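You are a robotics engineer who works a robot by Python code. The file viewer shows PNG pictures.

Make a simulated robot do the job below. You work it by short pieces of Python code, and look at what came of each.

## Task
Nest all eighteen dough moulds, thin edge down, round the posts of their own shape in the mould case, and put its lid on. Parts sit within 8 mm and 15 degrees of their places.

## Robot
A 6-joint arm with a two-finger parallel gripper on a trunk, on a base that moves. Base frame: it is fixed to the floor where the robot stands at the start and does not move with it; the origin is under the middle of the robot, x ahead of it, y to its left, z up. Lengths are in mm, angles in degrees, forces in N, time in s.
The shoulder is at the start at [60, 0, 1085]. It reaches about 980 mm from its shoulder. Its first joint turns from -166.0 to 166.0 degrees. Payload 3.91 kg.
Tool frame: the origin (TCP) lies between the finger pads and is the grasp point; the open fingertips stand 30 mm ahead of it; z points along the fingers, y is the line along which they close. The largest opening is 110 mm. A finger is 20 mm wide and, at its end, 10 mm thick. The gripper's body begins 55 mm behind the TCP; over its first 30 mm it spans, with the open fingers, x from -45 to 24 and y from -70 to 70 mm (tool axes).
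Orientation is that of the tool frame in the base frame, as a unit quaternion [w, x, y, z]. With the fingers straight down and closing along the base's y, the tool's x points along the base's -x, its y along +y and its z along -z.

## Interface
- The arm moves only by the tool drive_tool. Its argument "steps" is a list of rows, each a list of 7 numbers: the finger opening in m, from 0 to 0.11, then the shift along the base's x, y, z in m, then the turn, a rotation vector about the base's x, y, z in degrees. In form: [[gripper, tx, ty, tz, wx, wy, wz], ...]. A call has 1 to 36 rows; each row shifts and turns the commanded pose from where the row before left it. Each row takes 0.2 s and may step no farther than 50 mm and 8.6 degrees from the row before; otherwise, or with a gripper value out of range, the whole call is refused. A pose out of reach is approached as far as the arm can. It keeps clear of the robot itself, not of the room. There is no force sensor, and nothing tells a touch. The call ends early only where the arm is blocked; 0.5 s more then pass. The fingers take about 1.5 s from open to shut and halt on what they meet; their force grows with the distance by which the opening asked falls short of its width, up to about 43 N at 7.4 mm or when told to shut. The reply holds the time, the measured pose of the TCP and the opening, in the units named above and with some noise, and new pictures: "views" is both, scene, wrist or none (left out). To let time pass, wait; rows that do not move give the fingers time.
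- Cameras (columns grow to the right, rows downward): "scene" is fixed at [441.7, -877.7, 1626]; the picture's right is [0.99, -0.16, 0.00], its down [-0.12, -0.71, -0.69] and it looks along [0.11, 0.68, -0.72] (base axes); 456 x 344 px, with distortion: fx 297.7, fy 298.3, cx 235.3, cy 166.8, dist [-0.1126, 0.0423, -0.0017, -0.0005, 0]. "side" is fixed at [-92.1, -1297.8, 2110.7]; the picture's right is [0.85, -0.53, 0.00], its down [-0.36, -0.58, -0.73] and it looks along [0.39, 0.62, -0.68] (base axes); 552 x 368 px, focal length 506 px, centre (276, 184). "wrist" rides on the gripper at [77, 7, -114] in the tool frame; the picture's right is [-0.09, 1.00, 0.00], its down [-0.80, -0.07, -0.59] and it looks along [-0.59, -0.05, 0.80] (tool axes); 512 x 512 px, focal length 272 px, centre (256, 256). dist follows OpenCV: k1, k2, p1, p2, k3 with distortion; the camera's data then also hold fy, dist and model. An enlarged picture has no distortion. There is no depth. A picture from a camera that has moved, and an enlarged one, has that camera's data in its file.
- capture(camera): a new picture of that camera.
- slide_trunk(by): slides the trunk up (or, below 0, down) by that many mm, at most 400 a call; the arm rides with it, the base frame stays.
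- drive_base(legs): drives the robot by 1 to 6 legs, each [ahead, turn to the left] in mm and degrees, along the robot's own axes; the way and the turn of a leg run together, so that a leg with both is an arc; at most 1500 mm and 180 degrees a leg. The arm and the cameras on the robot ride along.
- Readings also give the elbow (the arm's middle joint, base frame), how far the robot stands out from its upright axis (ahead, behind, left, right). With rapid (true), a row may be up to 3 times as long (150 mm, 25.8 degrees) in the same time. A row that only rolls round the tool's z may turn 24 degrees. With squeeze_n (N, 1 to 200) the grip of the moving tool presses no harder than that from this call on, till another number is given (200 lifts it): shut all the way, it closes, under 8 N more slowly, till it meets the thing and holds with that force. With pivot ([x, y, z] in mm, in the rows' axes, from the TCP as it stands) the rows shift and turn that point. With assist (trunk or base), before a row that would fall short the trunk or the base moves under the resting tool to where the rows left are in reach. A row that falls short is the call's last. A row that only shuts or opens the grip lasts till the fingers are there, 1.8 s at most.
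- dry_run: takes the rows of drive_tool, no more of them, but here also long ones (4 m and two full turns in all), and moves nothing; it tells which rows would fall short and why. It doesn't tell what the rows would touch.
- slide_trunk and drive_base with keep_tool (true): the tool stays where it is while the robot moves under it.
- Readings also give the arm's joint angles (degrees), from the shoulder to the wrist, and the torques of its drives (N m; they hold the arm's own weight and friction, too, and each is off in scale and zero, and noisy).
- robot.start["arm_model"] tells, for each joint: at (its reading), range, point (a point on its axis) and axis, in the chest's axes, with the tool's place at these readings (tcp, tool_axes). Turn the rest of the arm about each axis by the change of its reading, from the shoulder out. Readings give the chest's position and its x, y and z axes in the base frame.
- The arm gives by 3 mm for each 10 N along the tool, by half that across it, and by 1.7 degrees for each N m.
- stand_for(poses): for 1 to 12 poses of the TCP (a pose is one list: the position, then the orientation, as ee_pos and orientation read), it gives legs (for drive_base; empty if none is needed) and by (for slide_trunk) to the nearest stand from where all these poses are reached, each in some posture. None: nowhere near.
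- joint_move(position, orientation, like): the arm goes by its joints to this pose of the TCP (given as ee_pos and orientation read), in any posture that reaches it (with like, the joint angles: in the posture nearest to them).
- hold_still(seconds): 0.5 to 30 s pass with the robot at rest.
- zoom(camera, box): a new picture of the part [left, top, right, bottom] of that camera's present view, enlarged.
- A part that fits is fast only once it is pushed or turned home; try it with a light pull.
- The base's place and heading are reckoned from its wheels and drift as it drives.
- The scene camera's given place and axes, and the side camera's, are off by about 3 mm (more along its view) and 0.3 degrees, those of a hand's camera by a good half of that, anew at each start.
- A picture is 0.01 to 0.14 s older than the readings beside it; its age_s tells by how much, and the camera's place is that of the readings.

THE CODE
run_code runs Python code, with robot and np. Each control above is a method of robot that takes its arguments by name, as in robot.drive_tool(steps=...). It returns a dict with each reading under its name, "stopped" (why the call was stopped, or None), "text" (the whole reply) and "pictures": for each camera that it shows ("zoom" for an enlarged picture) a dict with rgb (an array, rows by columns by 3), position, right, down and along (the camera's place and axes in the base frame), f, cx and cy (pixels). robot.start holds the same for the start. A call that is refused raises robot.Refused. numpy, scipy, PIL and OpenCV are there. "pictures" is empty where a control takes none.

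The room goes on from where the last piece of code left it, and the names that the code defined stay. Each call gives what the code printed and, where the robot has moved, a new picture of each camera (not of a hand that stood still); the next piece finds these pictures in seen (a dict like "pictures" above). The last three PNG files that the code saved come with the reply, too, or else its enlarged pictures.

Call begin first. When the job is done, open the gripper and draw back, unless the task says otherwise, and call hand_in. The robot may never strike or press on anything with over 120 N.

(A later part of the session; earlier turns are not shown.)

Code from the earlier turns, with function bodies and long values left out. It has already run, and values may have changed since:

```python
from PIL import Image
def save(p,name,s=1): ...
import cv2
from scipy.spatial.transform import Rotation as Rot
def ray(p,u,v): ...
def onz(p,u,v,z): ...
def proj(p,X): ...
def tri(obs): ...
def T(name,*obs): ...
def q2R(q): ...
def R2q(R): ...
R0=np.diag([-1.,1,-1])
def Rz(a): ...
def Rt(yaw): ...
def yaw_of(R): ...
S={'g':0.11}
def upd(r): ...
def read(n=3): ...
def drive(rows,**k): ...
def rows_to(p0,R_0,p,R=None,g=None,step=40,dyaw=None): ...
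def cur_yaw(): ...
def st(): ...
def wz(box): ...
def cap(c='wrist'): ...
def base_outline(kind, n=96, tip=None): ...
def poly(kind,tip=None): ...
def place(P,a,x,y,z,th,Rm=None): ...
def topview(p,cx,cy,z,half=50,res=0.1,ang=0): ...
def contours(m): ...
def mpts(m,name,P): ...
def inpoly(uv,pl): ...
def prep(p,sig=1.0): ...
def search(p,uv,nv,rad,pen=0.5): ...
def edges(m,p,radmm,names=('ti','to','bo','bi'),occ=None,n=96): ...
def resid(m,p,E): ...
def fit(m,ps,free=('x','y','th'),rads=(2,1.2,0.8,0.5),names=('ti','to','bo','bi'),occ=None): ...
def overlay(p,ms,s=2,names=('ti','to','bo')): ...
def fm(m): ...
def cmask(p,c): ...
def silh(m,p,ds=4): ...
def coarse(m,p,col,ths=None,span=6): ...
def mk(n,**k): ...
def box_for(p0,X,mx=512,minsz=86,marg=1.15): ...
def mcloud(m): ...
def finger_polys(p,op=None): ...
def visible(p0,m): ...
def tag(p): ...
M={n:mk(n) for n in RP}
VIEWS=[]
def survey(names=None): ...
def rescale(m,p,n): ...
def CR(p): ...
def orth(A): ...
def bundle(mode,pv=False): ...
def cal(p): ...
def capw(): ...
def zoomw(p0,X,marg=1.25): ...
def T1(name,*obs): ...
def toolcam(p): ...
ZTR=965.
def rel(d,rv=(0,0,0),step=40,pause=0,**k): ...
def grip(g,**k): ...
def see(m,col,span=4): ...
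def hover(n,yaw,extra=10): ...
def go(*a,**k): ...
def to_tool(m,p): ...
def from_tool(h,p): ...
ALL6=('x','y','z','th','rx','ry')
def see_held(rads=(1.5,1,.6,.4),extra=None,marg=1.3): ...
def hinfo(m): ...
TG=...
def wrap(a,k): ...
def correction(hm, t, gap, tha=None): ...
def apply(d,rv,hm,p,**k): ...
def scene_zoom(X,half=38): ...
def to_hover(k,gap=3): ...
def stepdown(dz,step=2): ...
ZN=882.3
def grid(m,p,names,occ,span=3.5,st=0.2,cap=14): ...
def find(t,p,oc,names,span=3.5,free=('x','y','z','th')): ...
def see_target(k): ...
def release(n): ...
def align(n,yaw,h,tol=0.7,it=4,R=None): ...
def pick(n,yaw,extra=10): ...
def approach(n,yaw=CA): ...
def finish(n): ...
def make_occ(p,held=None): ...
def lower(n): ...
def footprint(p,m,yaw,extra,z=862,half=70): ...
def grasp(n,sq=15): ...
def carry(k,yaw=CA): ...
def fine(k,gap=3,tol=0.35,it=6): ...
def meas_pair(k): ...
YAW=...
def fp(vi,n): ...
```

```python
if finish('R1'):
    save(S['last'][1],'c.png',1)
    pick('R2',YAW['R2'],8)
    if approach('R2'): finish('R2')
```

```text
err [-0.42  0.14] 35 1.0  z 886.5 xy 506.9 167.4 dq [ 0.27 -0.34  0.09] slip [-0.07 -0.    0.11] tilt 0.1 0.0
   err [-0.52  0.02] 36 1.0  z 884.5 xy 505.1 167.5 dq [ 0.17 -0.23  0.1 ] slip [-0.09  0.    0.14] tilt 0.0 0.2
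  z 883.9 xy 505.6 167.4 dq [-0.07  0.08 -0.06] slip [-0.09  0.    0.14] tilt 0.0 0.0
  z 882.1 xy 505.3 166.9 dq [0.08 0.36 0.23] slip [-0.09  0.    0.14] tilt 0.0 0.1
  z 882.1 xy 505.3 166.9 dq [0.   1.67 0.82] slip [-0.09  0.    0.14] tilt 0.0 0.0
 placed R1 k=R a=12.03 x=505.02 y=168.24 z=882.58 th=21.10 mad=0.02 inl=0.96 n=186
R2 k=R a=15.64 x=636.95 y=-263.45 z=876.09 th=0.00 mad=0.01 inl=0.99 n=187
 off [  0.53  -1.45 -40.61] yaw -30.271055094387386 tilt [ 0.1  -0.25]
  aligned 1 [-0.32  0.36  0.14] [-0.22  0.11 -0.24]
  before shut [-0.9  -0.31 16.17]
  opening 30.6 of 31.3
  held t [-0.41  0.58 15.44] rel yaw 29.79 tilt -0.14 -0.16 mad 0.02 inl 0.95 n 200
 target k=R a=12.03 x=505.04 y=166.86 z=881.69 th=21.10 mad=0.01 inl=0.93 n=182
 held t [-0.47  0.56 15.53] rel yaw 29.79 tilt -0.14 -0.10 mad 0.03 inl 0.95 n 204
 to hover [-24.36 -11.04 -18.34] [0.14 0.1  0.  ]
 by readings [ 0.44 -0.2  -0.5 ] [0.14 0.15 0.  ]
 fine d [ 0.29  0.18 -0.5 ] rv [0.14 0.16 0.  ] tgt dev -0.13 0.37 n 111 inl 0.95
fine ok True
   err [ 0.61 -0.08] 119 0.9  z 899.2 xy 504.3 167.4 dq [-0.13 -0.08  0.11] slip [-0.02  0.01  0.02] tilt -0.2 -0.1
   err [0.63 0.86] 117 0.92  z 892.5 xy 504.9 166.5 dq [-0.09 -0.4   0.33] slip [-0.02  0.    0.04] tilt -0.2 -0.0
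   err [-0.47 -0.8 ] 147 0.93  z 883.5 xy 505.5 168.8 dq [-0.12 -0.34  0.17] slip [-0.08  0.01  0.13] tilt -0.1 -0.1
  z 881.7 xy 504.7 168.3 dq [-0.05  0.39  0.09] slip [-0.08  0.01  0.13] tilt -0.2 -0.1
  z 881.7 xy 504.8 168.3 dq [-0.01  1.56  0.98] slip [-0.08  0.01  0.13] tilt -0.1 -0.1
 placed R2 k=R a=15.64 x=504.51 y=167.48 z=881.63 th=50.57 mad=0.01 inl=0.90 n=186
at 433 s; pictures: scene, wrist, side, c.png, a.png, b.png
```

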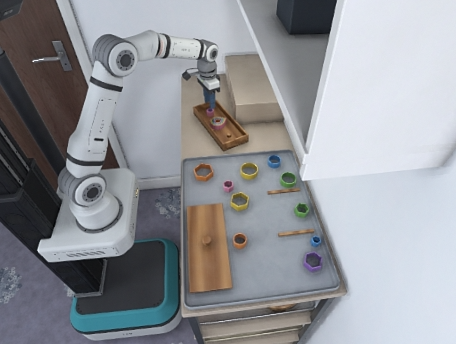

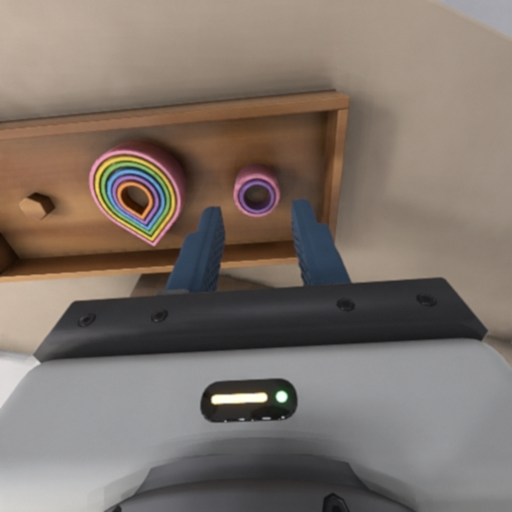

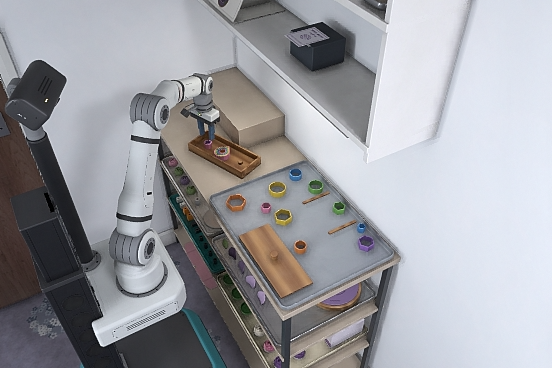

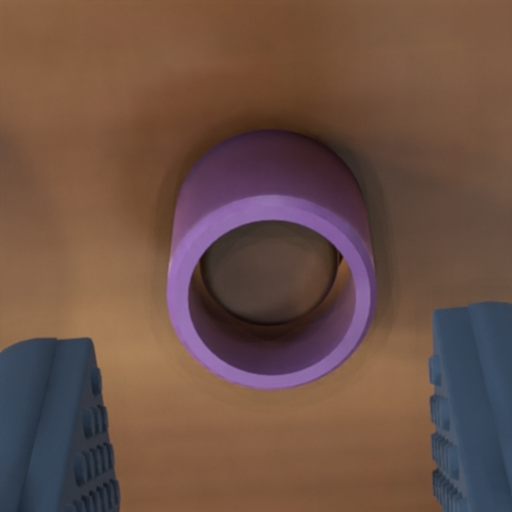

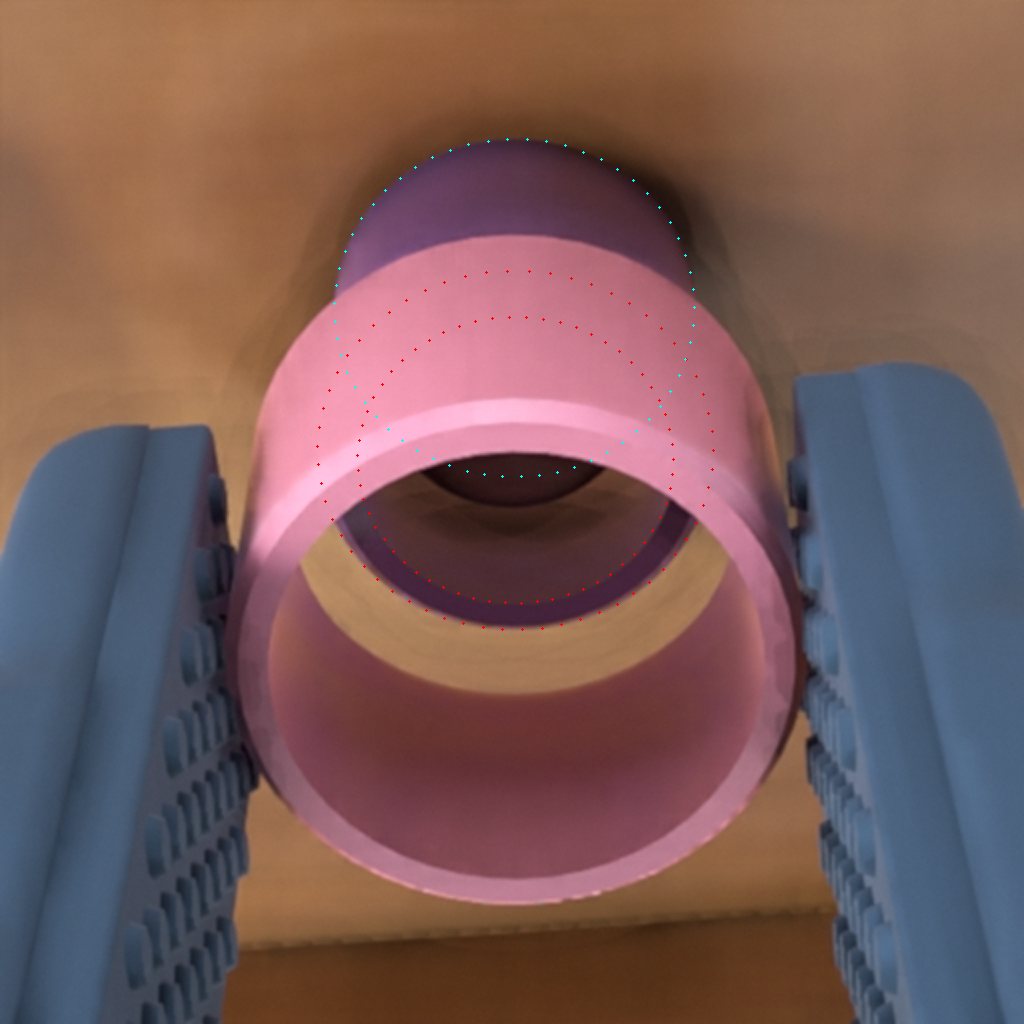

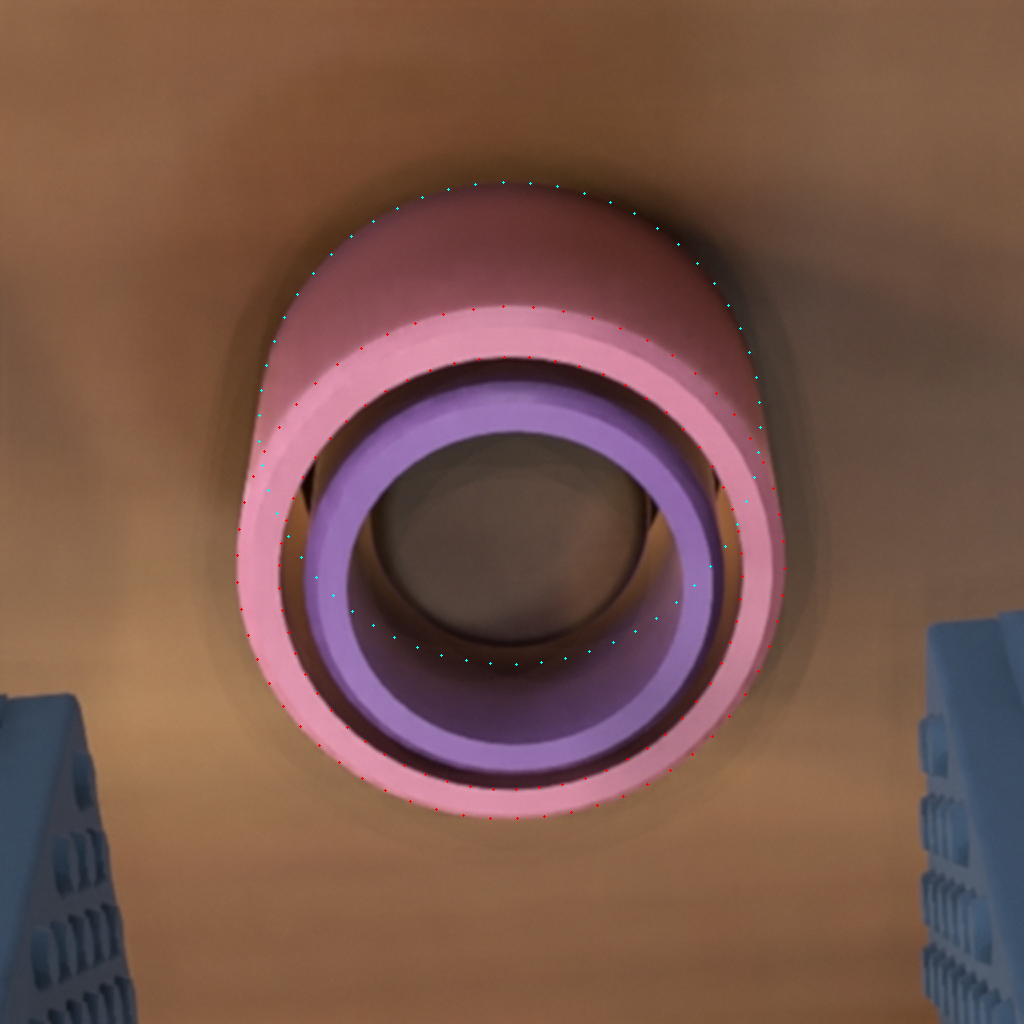

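```python
def do(n,yaw=None,extra=8):
    pick(n,YAW[n] if yaw is None else yaw,extra);return approach(n) and finish(n)
if do('R3'):
    save(S['last'][1],'c.png',1)
    print(do('R4',-2))
```

```text
R3 k=R a=19.25 x=528.10 y=-451.60 z=875.69 th=0.00 mad=0.02 inl=1.00 n=186
 off [ -0.17  -1.39 -40.24] yaw 0.27671291174991547 tilt [ 0.03 -0.1 ]
  aligned 1 [-0.39  0.08 -0.  ] [0.13 0.11 0.19]
  before shut [-0.16  0.72 16.28]
  opening 38.4 of 38.5
  held t [-0.96  0.52 15.76] rel yaw 0.27 tilt -0.03 -0.33 mad 0.03 inl 0.98 n 210
 target k=R a=15.64 x=503.95 y=166.82 z=881.50 th=50.57 mad=0.02 inl=0.91 n=179
 held t [-0.97  0.52 15.61] rel yaw 0.27 tilt 0.08 0.05 mad 0.03 inl 0.95 n 213
 to hover [-27.06 -10.29 -17.76] [-0.08 -0.05  0.  ]
 by readings [-1.93  0.54 -1.05] [-0.12  0.05  0.  ]
 fine d [-0.86  0.48 -1.08] rv [-0.12  0.04  0.  ] tgt dev 1.06 -0.07 n 115 inl 0.92
 fine d [-0.03 -0.07 -0.33] rv [-0.03 -0.04  0.  ] tgt dev 0.70 0.57 n 118 inl 0.92
fine ok True
   err [-0.14 -0.22] 127 0.81  z 900.0 xy 505.0 167.7 dq [-0.13 -0.11 -0.02] slip [ 0.01  0.01 -0.  ] tilt 0.0 0.1
   err [-0.11 -0.7 ] 117 0.88  z 890.7 xy 505.0 168.3 dq [ 0.02 -0.37  0.11] slip [ 0.02  0.01 -0.05] tilt -0.1 0.2
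   err [-0.56  0.19] 150 0.93  z 884.1 xy 505.4 167.0 dq [ 0.08 -0.36  0.16] slip [-0.02  0.03  0.05] tilt 0.0 0.0
  z 882.6 xy 504.5 167.3 dq [-0.23  0.18 -0.27] slip [-0.02  0.03  0.05] tilt -0.1 0.1
  z 882.6 xy 504.6 167.7 dq [-0.06  0.84  0.12] slip [-0.02  0.03  0.05] tilt 0.0 0.1
  z 882.6 xy 504.5 167.6 dq [-0.19  1.65  0.89] slip [-0.02  0.03  0.05] tilt 0.0 0.1
 placed R3 k=R a=19.25 x=504.24 y=167.65 z=881.57 th=21.21 mad=0.02 inl=0.94 n=185
R4 k=R a=22.86 x=703.64 y=-155.29 z=875.45 th=0.00 mad=0.02 inl=0.99 n=186
 off [ -2.43  -2.22 -40.41] yaw -1.864244391308262 tilt [-0.17 -0.13]
  aligned 1 [ 0.2   0.29 -0.14] [-0.25 -0.05  0.25]
  before shut [-0.88  0.53 15.87]
  opening 45.2 of 45.7
  held t [-1.52  0.59 15.11] rel yaw 2.24 tilt 0.07 -0.19 mad 0.03 inl 0.90 n 205
 target k=R a=19.25 x=504.69 y=167.58 z=881.87 th=21.21 mad=0.02 inl=0.87 n=147
 held t [-1.53  0.56 15.02] rel yaw 2.24 tilt -0.21 -0.31 mad 0.03 inl 0.97 n 211
 to hover [-26.99 -11.58 -18.19] [0.21 0.31 0.  ]
 by readings [-0.47 -0.28  0.55] [ 0.09 -0.21  0.  ]
 fine d [-0.21 -0.16  0.56] rv [ 0.1  -0.21  0.  ] tgt dev 0.25 0.13 n 127 inl 0.66
fine ok True
   err [ 0.1  -0.35] 134 0.84  z 899.3 xy 504.5 168.0 dq [-0.02 -0.17  0.08] slip [-0.01  0.01  0.  ] tilt -0.2 0.3
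   err [0.73 0.31] 133 0.89  z 891.5 xy 504.0 167.3 dq [-0.04 -0.07  0.13] slip [-0.03 -0.    0.03] tilt -0.2 0.4
   err [-1.17  0.23] 145 0.83  z 883.1 xy 505.4 166.9 dq [-0.03 -0.32  0.12] slip [-0.08 -0.    0.15] tilt -0.2 0.3
  z 882.0 xy 504.5 167.1 dq [-0.02  0.23  0.08] slip [-0.08 -0.    0.15] tilt -0.2 0.3
  z 881.5 xy 504.3 167.5 dq [0.18 0.86 0.55] slip [-0.08 -0.    0.15] tilt -0.1 0.3
 placed R4 k=R a=22.86 x=504.68 y=167.72 z=881.62 th=22.78 mad=0.02 inl=0.95 n=183
True
at 511 s; pictures: scene, wrist, side, c.png, a.png, b.png
```

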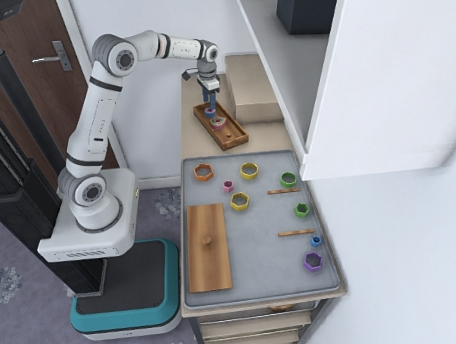

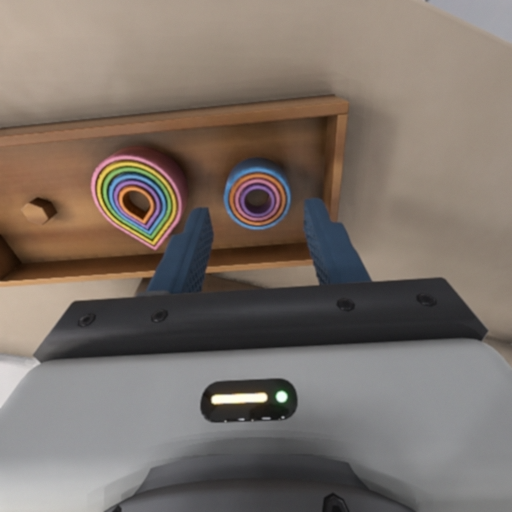

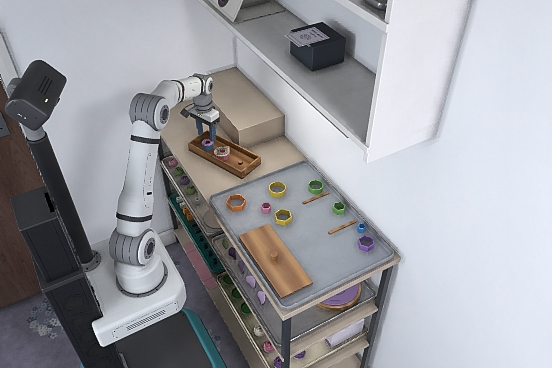

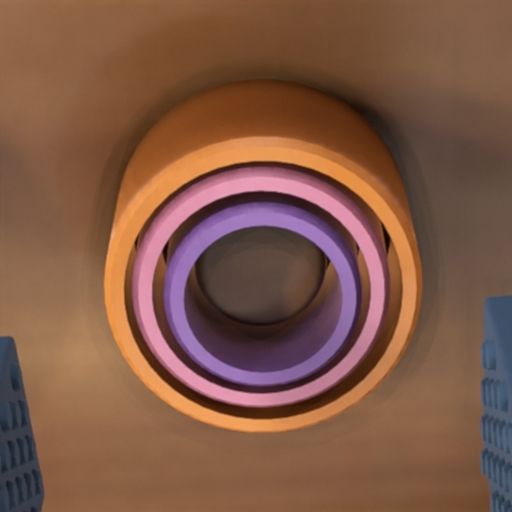

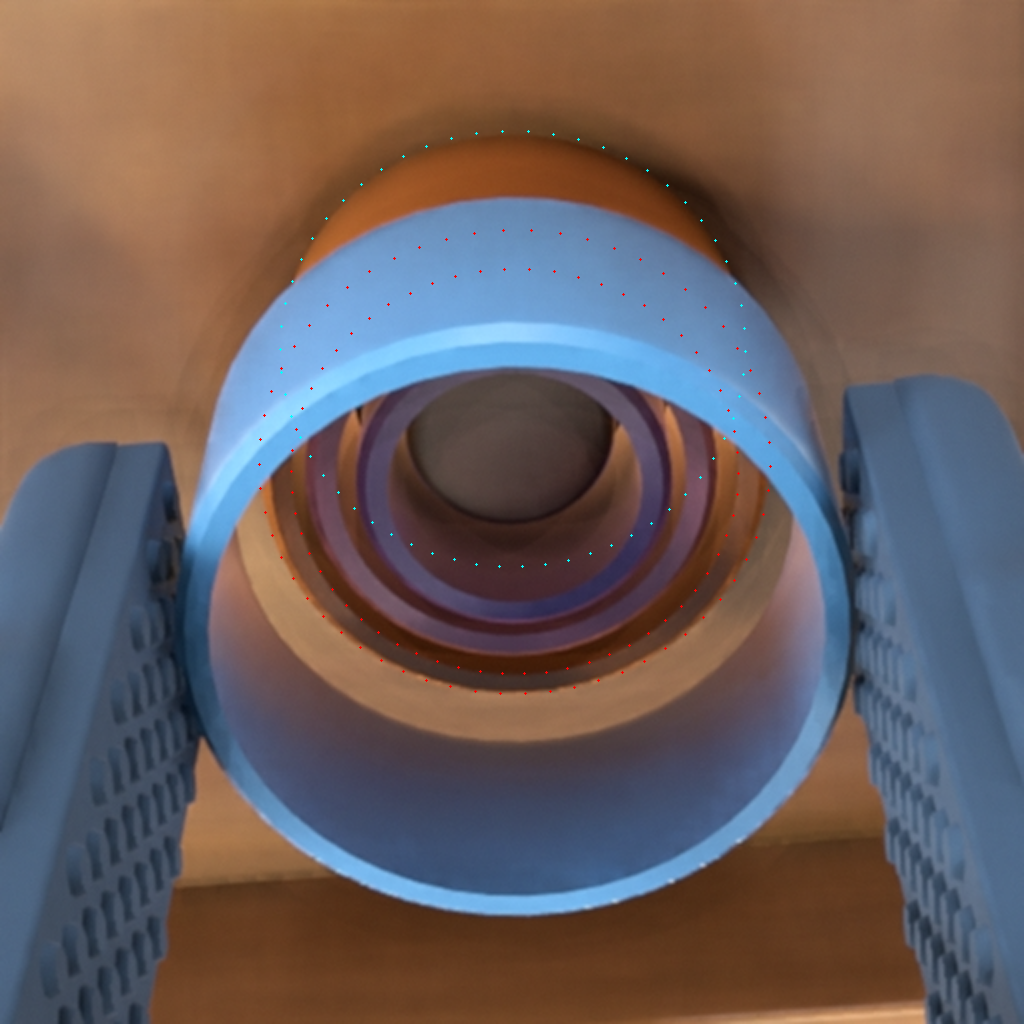

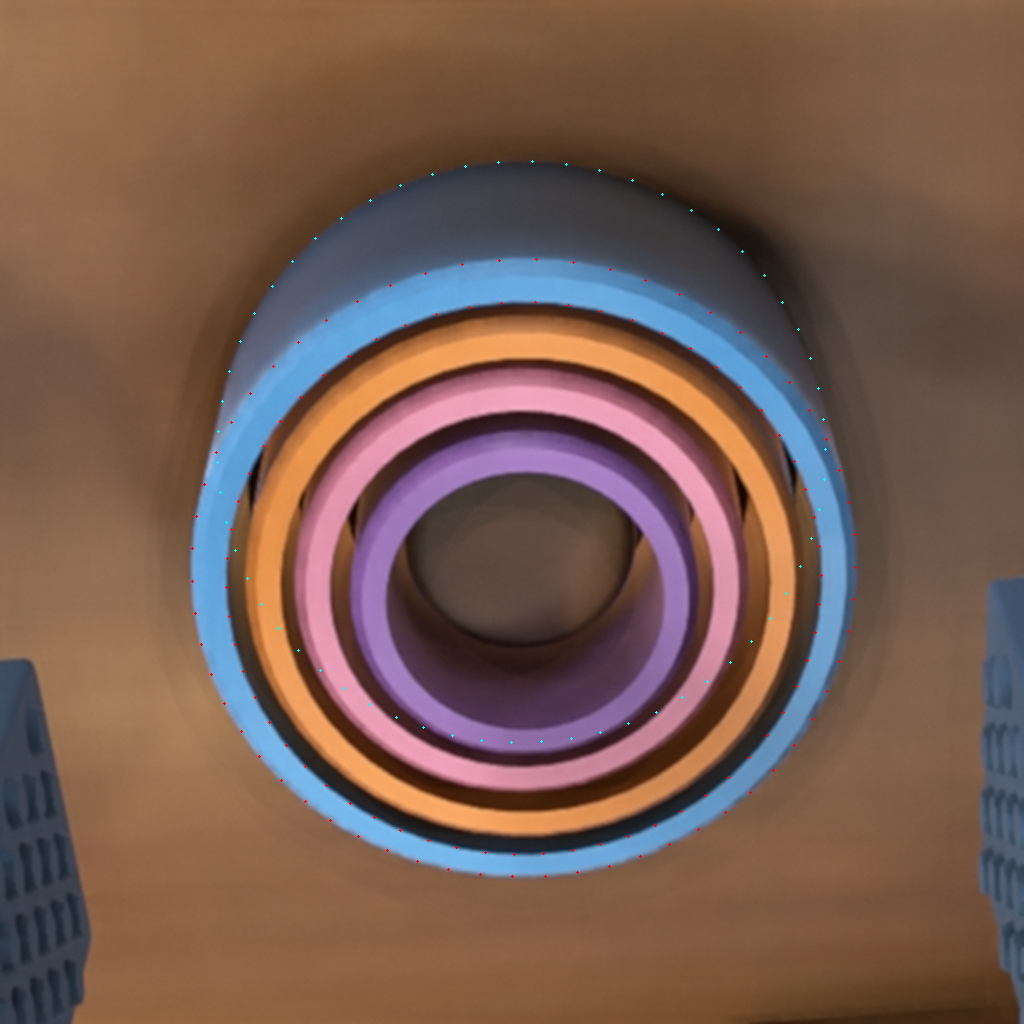

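```python
go([S['p'][0],S['p'][1],ZTR]);go([530,-120,ZTR],g=0.061);go([690,-248,ZTR],-2)
def front():
    r=S['r'];x,y,h=r['robot x, y, heading'];h=np.radians(-1.3);a=(S['p'][0]-x)*np.cos(h)+(S['p'][1]-y)*np.sin(h);return r['stands out'][0]-a
print('ahead of TCP',front());st()
if front()<55:
    S['gh']=18.5;pick('R5',-2,8);S['gh']=16
    if approach('R5'): finish('R5')
```

```text
ahead of TCP 45.21274013490836
p [ 687.6 -248.1  965.1] yaw -1.95 tilt [ 0.23 -0.12] open 61.2 j [ 1.  34.3  0.  73.1 -0.1 72.4 -0.5] elbow [319.6, -233.2, 1247.1] chest z 936.4
R5 k=R a=26.47 x=729.80 y=-247.95 z=875.93 th=0.00 mad=0.02 inl=0.99 n=184
 off [ -1.02  -0.34 -41.78] yaw -2.240293298327229 tilt [-0.1  -0.01]
  aligned 1 [-0.22  0.12 -0.24] [ 0.11 -0.04 -0.2 ]
  before shut [-0.62  0.52 17.8 ]
  opening 52.6 of 52.9
  held t [-1.3   0.54 18.27] rel yaw 1.72 tilt -0.20 -0.27 mad 0.03 inl 0.98 n 213
 target k=R a=22.86 x=504.93 y=167.70 z=881.49 th=22.78 mad=0.03 inl=0.90 n=136
 held t [-0.08  0.68 20.25] rel yaw 1.73 tilt 0.37 -0.98 mad 0.08 inl 0.72 n 130
 to hover [-26.16 -11.45 -12.34] [-0.37  0.98  0.  ]
 by readings [ 0.73 -0.49 -2.59] [-0.69 -1.49  0.  ]
 fine d [ 1.27 -0.35 -2.6 ] rv [-0.59 -1.57  0.  ] tgt dev 0.48 0.18 n 135 inl 0.74
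 fine d [ 0.55 -0.23 -1.58] rv [-0.   -1.29  0.  ] tgt dev -0.18 -0.55 n 133 inl 0.98
 fine d [ 2.11  0.15 -2.53] rv [ 1.13 -0.73  0.  ] tgt dev 1.99 -0.68 n 133 inl 0.91
 fine d [-2.57  0.49 -1.7 ] rv [0.54 0.23 0.  ] tgt dev -0.39 -0.78 n 73 inl 0.60
 fine d [ 1.96  0.17 -2.06] rv [0.63 0.19 0.  ] tgt dev 0.86 -0.81 n 132 inl 0.78
 fine d [-0.41  0.9  -1.2 ] rv [0.02 0.14 0.  ] tgt dev 1.12 0.00 n 85 inl 0.64
fine ok False
at 541 s; pictures: scene, wrist, side, a.png
```

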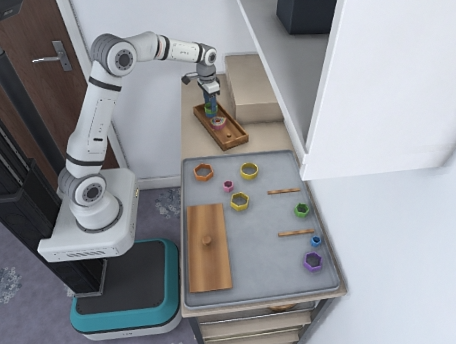

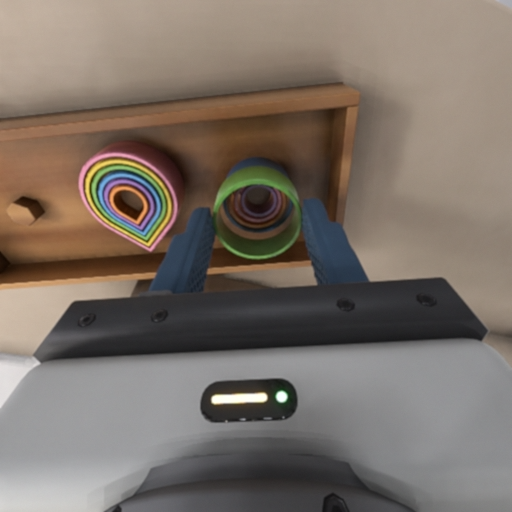

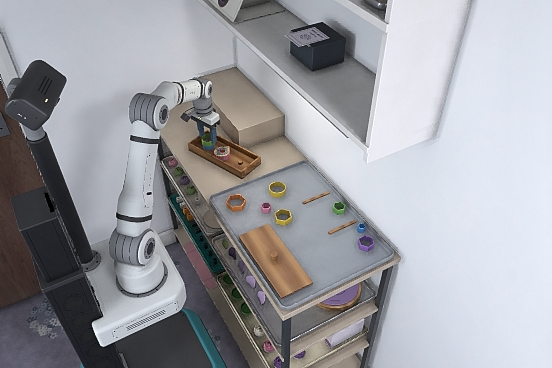

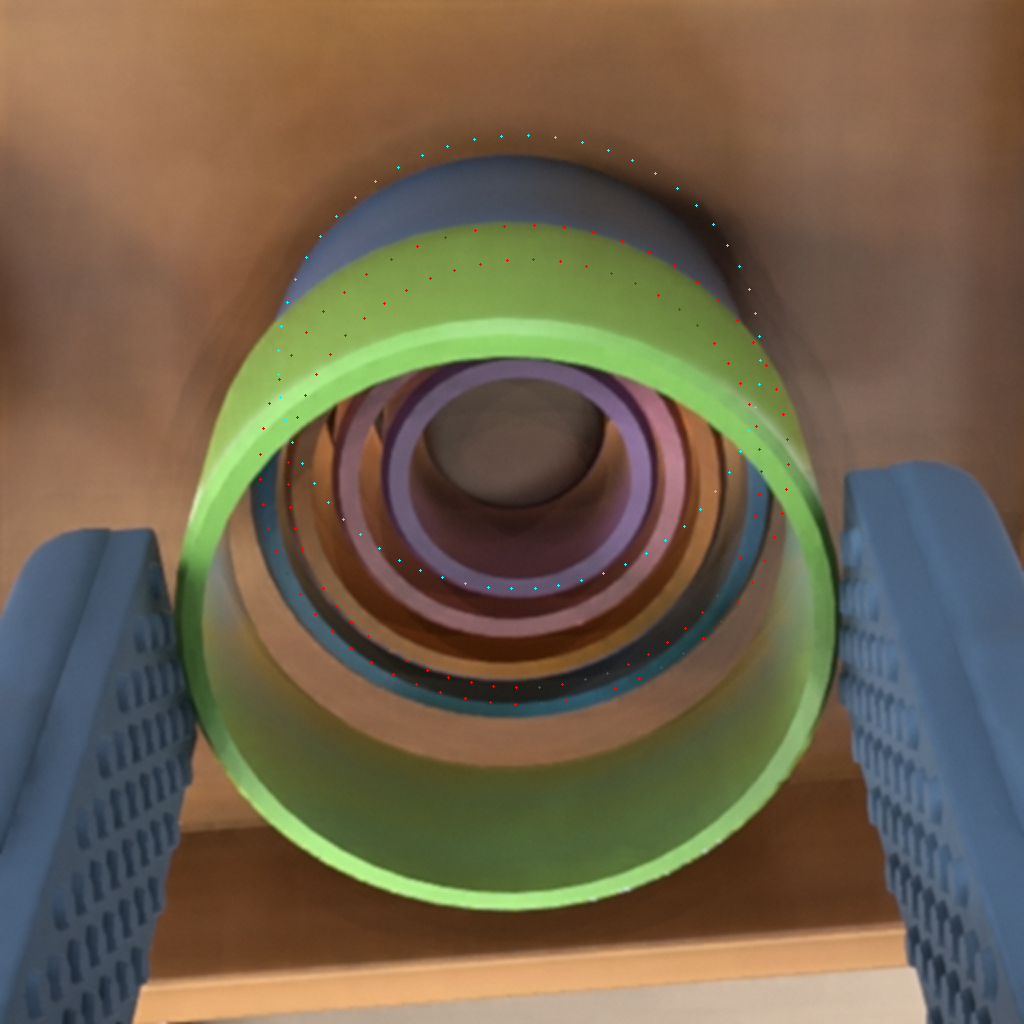

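```python
hm,p=S['hv'];print(hinfo(hm));st()
oc=make_occ(p);res=[]
for dx in(-2,0,2,4):
  for dz in(17,19,21):
    for ry in(-3,0,3):
        h=dict(S['held']);h['t']=np.array([dx,0.55,dz]);h['R']=R0@Rot.from_rotvec([0,ry,0],degrees=True).as_matrix()
        m=from_tool(h,p);m=grid(m,p,('ti','to'),oc,2.5);m=fit(m,[p],free=('x','y','z'),names=('ti','to'),rads=(1,.6),occ=oc)
        m=fit(m,[p],free=ALL6,names=('ti','to','bo','bi'),rads=(1.2,.8,.5,.35),occ=oc);res.append((m['n']*m['inl'],m))
res.sort(key=lambda r:-r[0])
for s,m in res[:5]: print(fm(m),to_tool(m,p)['t'])
Image.fromarray(np.hstack([overlay(p,[hm],2,('ti','to','bo','bi')),overlay(p,[res[0][1]],2,('ti','to','bo','bi'))])).save('a.png')
```

```text
held t [ 1.08  1.59 19.51] rel yaw 1.78 tilt -0.02 -0.14 mad 0.08 inl 0.80 n 133
p [506.5 164.4 927.6] yaw 20.38 tilt [2.3  1.46] open 52.6 j [-42.9  29.5   0.   87.2  -0.6  60.6  21.5] elbow [240.8, -72.4, 1265.1] chest z 936.4
k=R a=26.47 x=509.50 y=166.85 z=902.94 th=20.30 rx=1.40 ry=-2.43 mad=0.03 inl=0.96 n=212 [-1.56  0.55 24.38]
k=R a=26.47 x=509.50 y=166.85 z=902.94 th=20.30 rx=1.40 ry=-2.43 mad=0.03 inl=0.96 n=212 [-1.56  0.55 24.38]
k=R a=26.47 x=509.50 y=166.85 z=902.94 th=20.30 rx=1.40 ry=-2.43 mad=0.03 inl=0.96 n=212 [-1.56  0.55 24.38]
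k=R a=26.47 x=507.21 y=165.76 z=905.41 th=20.28 rx=2.61 ry=-3.30 mad=0.08 inl=0.81 n=172 [ 0.85  0.33 21.8 ]
k=R a=26.47 x=507.39 y=165.79 z=905.11 th=20.28 rx=2.94 ry=-3.42 mad=0.08 inl=0.77 n=177 [ 0.68  0.29 22.1 ]
at 541 s; pictures: none, as the robot has not moved
```

```python
Image.fromarray(np.hstack([overlay(p,[hm],2,('ti','to','bo','bi')),overlay(p,[res[0][1]],2,('ti','to','bo','bi'))])).save('d.png')
save(scene_zoom([505,167,895]),'e.png',2)
z=robot.zoom(camera='side',box=[170,115,262,176])['pictures']['zoom'];save(z,'f.png',2)
```

```text
at 541 s; pictures: e.png, f.png
```

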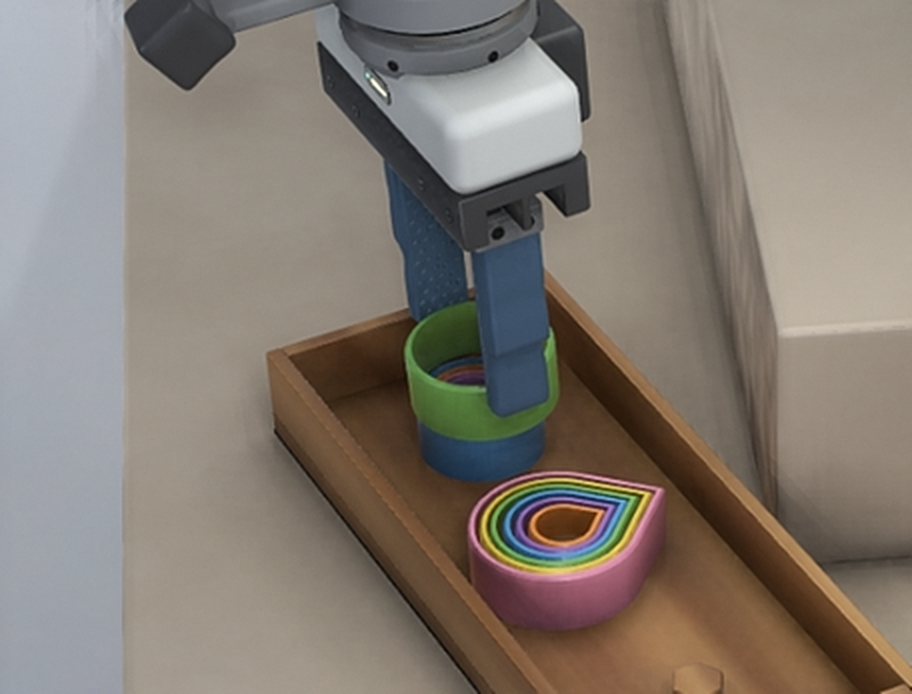

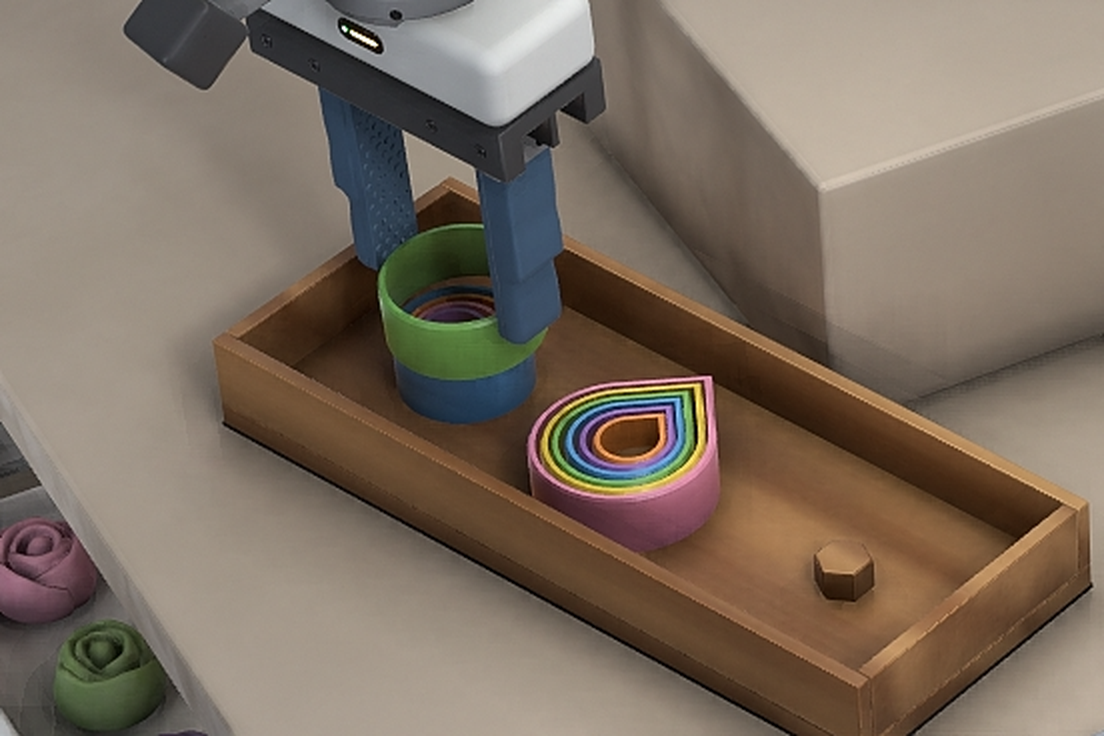

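```python
hm=res[0][1];S['held']=to_tool(hm,p);oc=make_occ(p,hm)
t=find(dict(TG['R']),p,oc,('ti','to','bo'),5,('x','y','z'));print(fm(t));print(fm(hm));print(correction(hm,t,3));print(S['tq'],S['r']['joint torques'])
Image.fromarray(np.hstack([overlay(p,[t],1.9),overlay(p,[hm],1.9,('ti','to','bo','bi'))])).save('d.png')
```

```text
k=R a=22.86 x=508.30 y=167.24 z=881.62 th=22.78 mad=0.04 inl=0.99 n=134
k=R a=26.47 x=509.50 y=166.85 z=902.94 th=20.30 rx=1.40 ry=-2.43 mad=0.03 inl=0.96 n=212
(array([-1.2 ,  0.39,  3.68]), array([-1.4 ,  2.43,  0.  ]))
[  1.66 -20.15  -0.98  -8.23  -0.33   0.12   0.11] [1.66, -20.15, -0.98, -8.23, -0.33, 0.12, 0.11]
at 541 s; pictures: d.png
```

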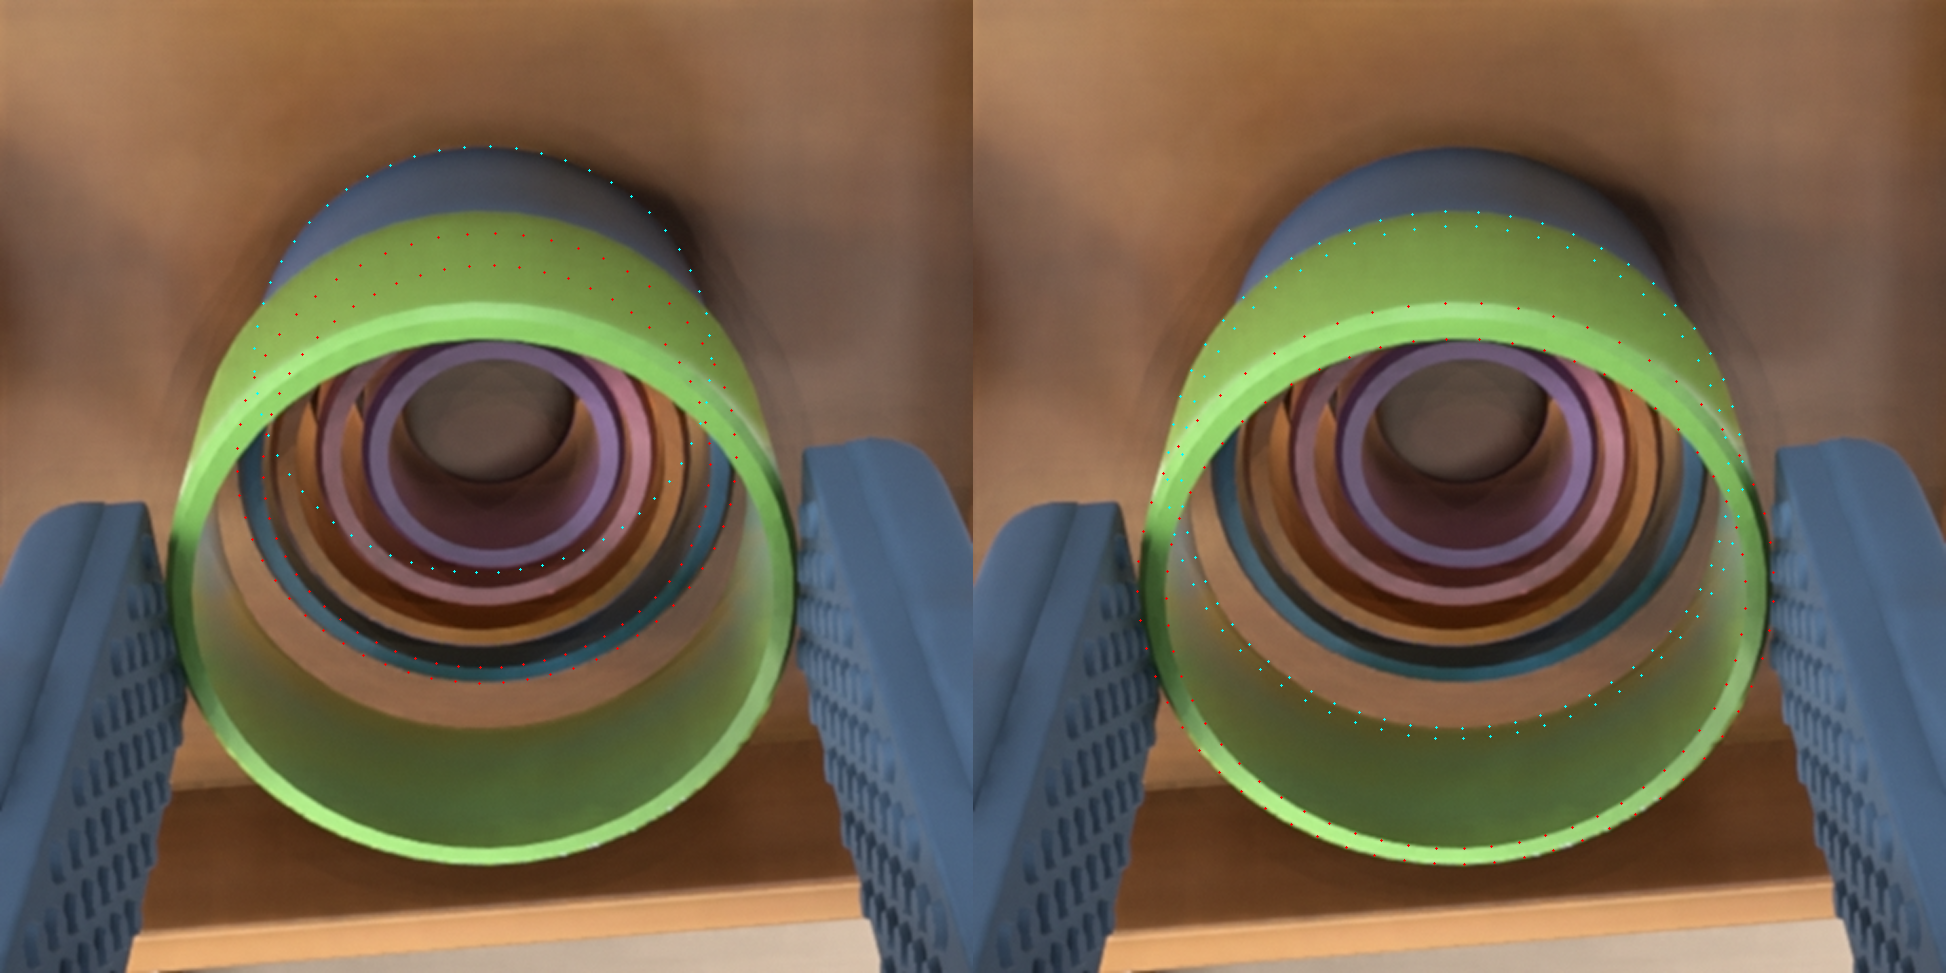

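```python
def see_held(rads=(1.5,1,.6,.4),extra=None,marg=1.3):
    p0=capw();m0=from_tool(S['held'],p0);X=mcloud(m0) if extra is None else np.vstack([mcloud(m0),extra])
    p=zoomw(p0,X,marg);oc=make_occ(p)
    m=fit(m0,[p],free=('x','y','th'),names=('ti','to'),rads=rads,occ=oc)
    m=fit(m,[p],free=ALL6,names=('ti','to','bo','bi'),rads=(.8,.5,.35),occ=oc)
    if m['inl']<0.86 or m['n']<160:
        res=[m]
        for dz in(0,2,4,6,-2):
            mm={**m0,'z':m0['z']-dz};mm=grid(mm,p,('ti','to'),oc,3.);mm=fit(mm,[p],free=('x','y','z','th'),names=('ti','to'),rads=(1,.6),occ=oc)
            res.append(fit(mm,[p],free=ALL6,names=('ti','to','bo','bi'),rads=(1.2,.8,.5,.35),occ=oc))
        m=max(res,key=lambda r:r['n']*r['inl'])
    h=to_tool(m,p)
    if np.abs(h['t']-S['held']['t']).max()>0.6: print('  !! held moved',h['t']-S['held']['t'],m['inl'],m['n'])
    S['held']=h;return m,p
TG['R'].update(x=t['x'],y=t['y'])
apply(np.array([-1.4,0.4,0.]),np.array([-1.4,2.43,0]),hm,p,step=1)
hm,t,p=meas_pair('R');print(hinfo(hm));print(fm(hm));print(fm(t));print(correction(hm,t,0))
Image.fromarray(np.hstack([overlay(p,[S['tv'][0]],1.9),overlay(p,[hm],1.9,('ti','to','bo','bi'))])).save('d.png')
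```

```text
held t [-1.55  0.53 24.38] rel yaw 0.01 tilt 0.03 0.03 mad 0.03 inl 0.97 n 213
k=R a=26.47 x=507.14 y=167.80 z=903.62 th=20.44 rx=0.03 ry=0.03 mad=0.03 inl=0.97 n=213
k=R a=22.86 x=505.85 y=165.59 z=881.49 th=22.78 mad=0.12 inl=0.68 n=78
(array([-1.29, -2.2 , -0.12]), array([-0.03, -0.03,  0.  ]))
at 542 s; pictures: scene, wrist, side, d.png
```

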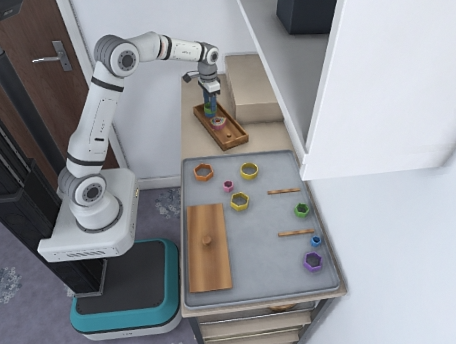

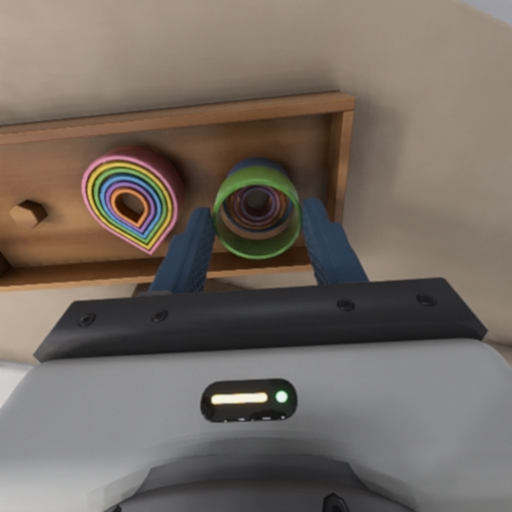

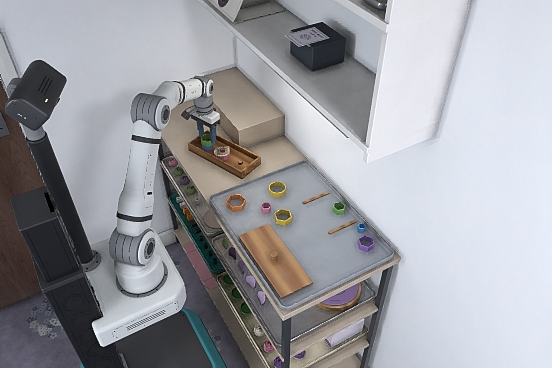

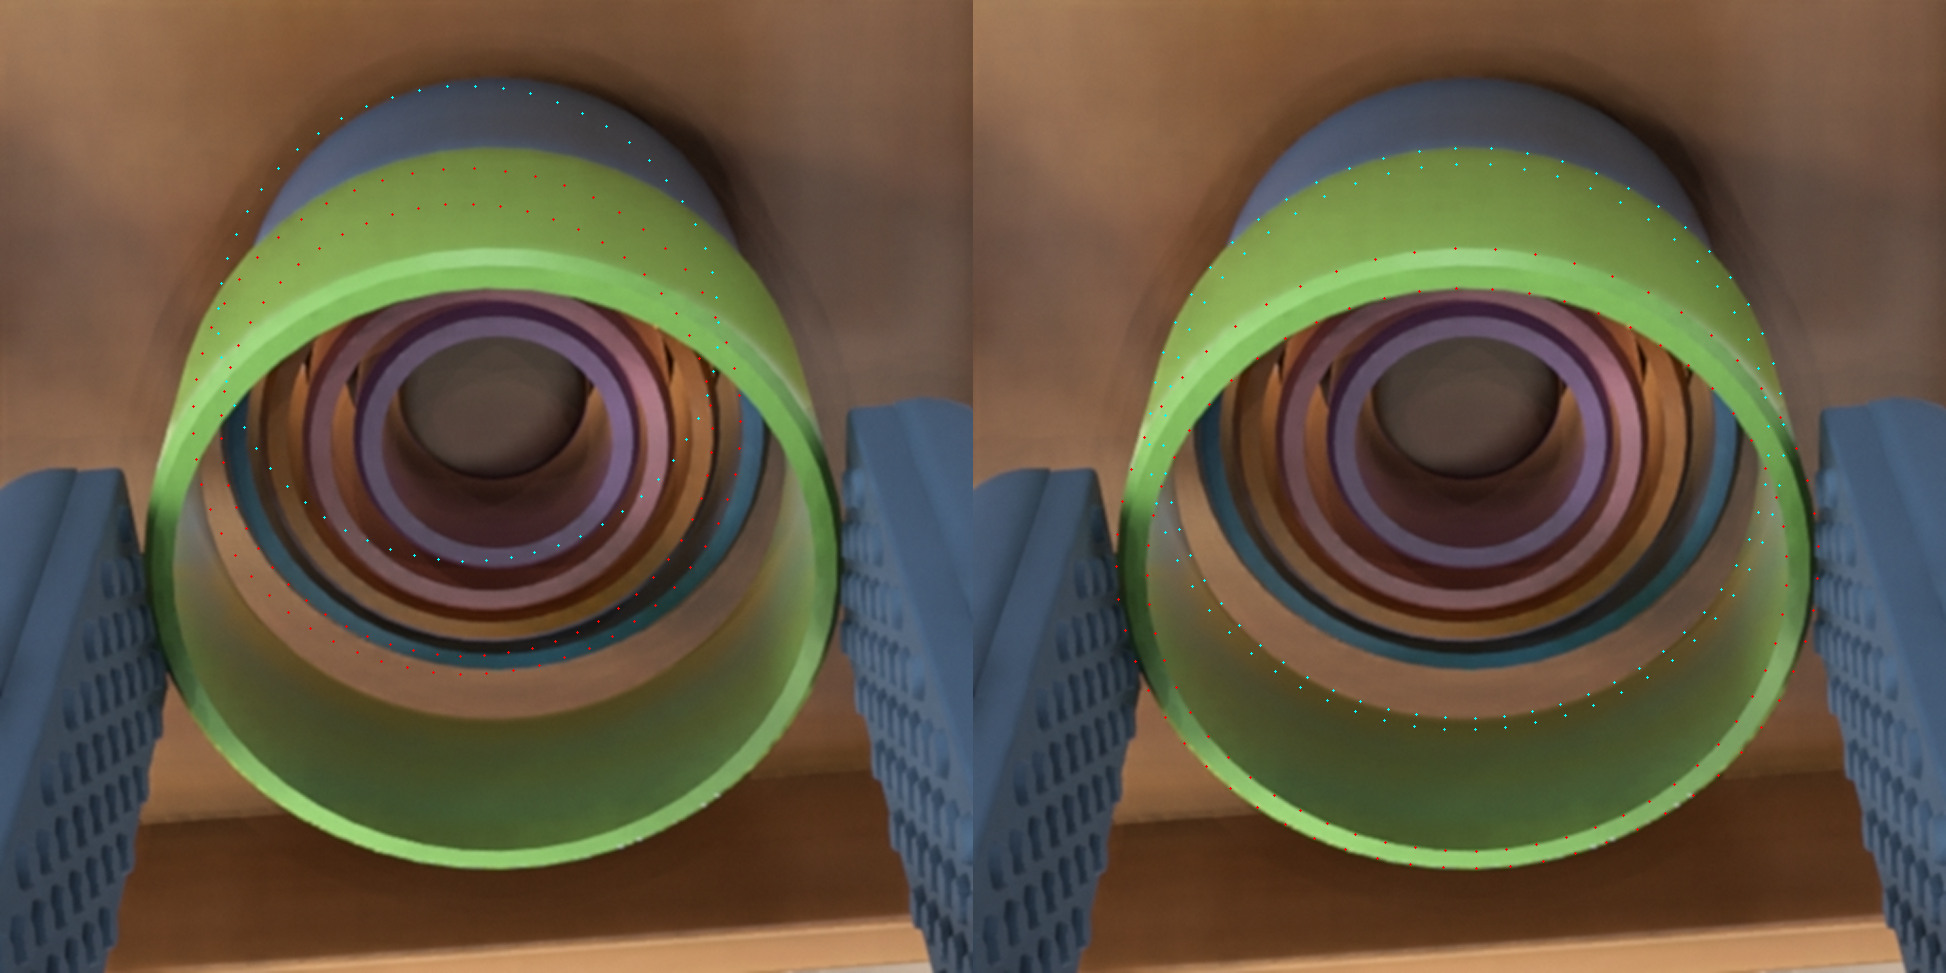

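```python
oc=make_occ(p,hm);t=find(dict(TG['R']),p,oc,('ti','to','bo'),5,('x','y','z'));print(fm(t));print(correction(hm,t,0))
TG['R'].update(x=t['x'],y=t['y'])
Image.fromarray(overlay(p,[t],1.9)).save('d.png')
```

```text
k=R a=22.86 x=504.34 y=167.22 z=883.06 th=22.78 mad=0.05 inl=0.90 n=132
(array([-2.8 , -0.58,  1.44]), array([-0.03, -0.03,  0.  ]))
at 542 s; pictures: d.png
```

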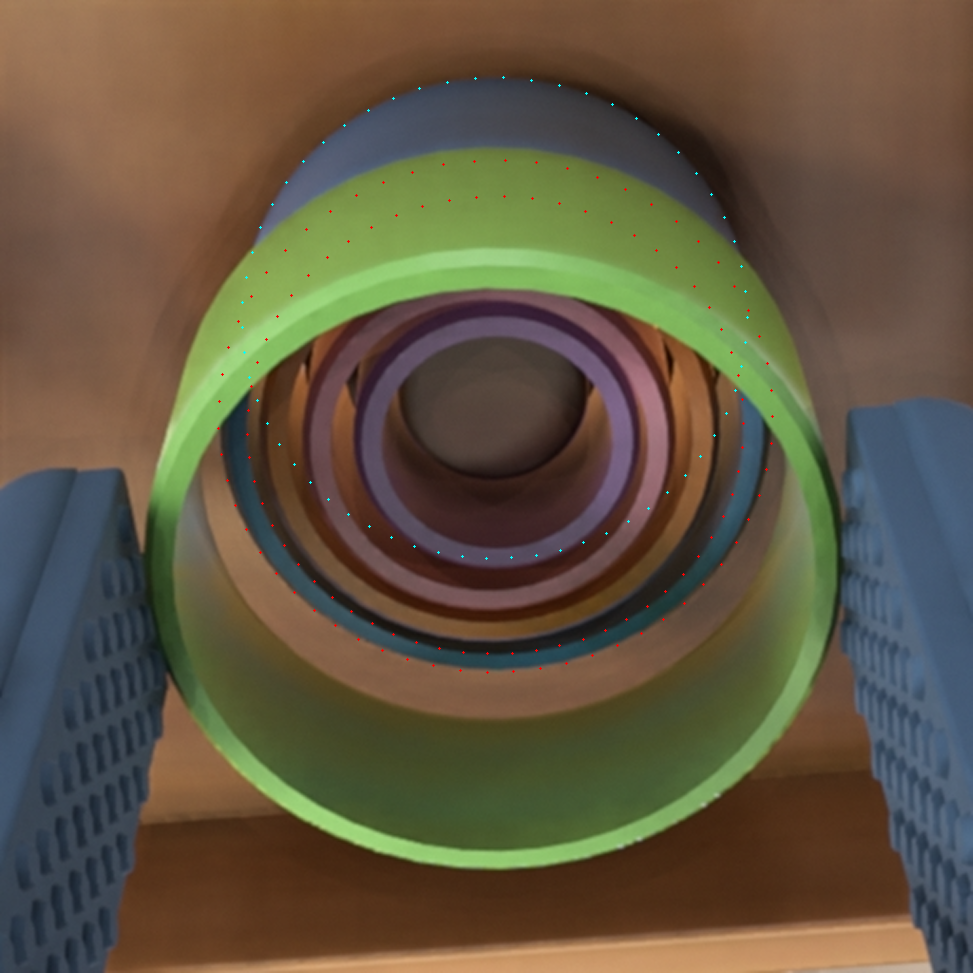

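```python
def _mp(k):
    hm,p=see_held(rads=(.6,),extra=mcloud(TG[k]),marg=1.2);t=dict(TG[k]);oc=make_occ(p,hm)
    if t.get('post'): best=find(t,p,oc,('to',),2.,('x','y'))
    else:
        best=find(t,p,oc,('ti','to','bo'),2.2,('x','y'))
        if best['n']*best['inl']<75:
            b2=find(t,p,oc,('ti','to','bo'),4.5,('x','y'))
            if b2['n']*b2['inl']>best['n']*best['inl']: best=b2
    S['hv']=(hm,p);S['tv']=(best,p);return hm,best,p
TG['R']['z']=ZN
rel([-1,-0.2,4],step=2);read(1)
ok=fine('R',tol=0.55);hm,p=S['hv'];print(ok,hinfo(hm));Image.fromarray(overlay(p,[S['tv'][0]],1.9)).save('d.png')
```

```text
fine d [-1.88 -0.75 -0.3 ] rv [-0.14  0.02  0.  ] tgt dev -0.40 0.05 n 93 inl 0.57
 fine d [-2.1  -0.53  0.57] rv [-0.11  0.12  0.  ] tgt dev -1.18 -1.15 n 92 inl 0.62
 fine d [-2.54 -0.11  0.23] rv [-0.13 -0.1   0.  ] tgt dev -3.01 -0.47 n 125 inl 0.70
 fine d [-0.48  0.59 -0.28] rv [-0.11  0.02  0.  ] tgt dev -3.85 -1.27 n 132 inl 0.70
 fine d [-1.14 -0.59  0.43] rv [-0.02  0.01  0.  ] tgt dev -3.96 -1.44 n 115 inl 0.77
 fine d [0.26 0.22 0.23] rv [-0.11 -0.03  0.  ] tgt dev -3.82 -0.37 n 130 inl 0.73
True held t [-1.55  0.53 24.36] rel yaw 0.01 tilt 0.11 0.03 mad 0.03 inl 0.97 n 214
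at 549 s; pictures: scene, wrist, side, d.png
```

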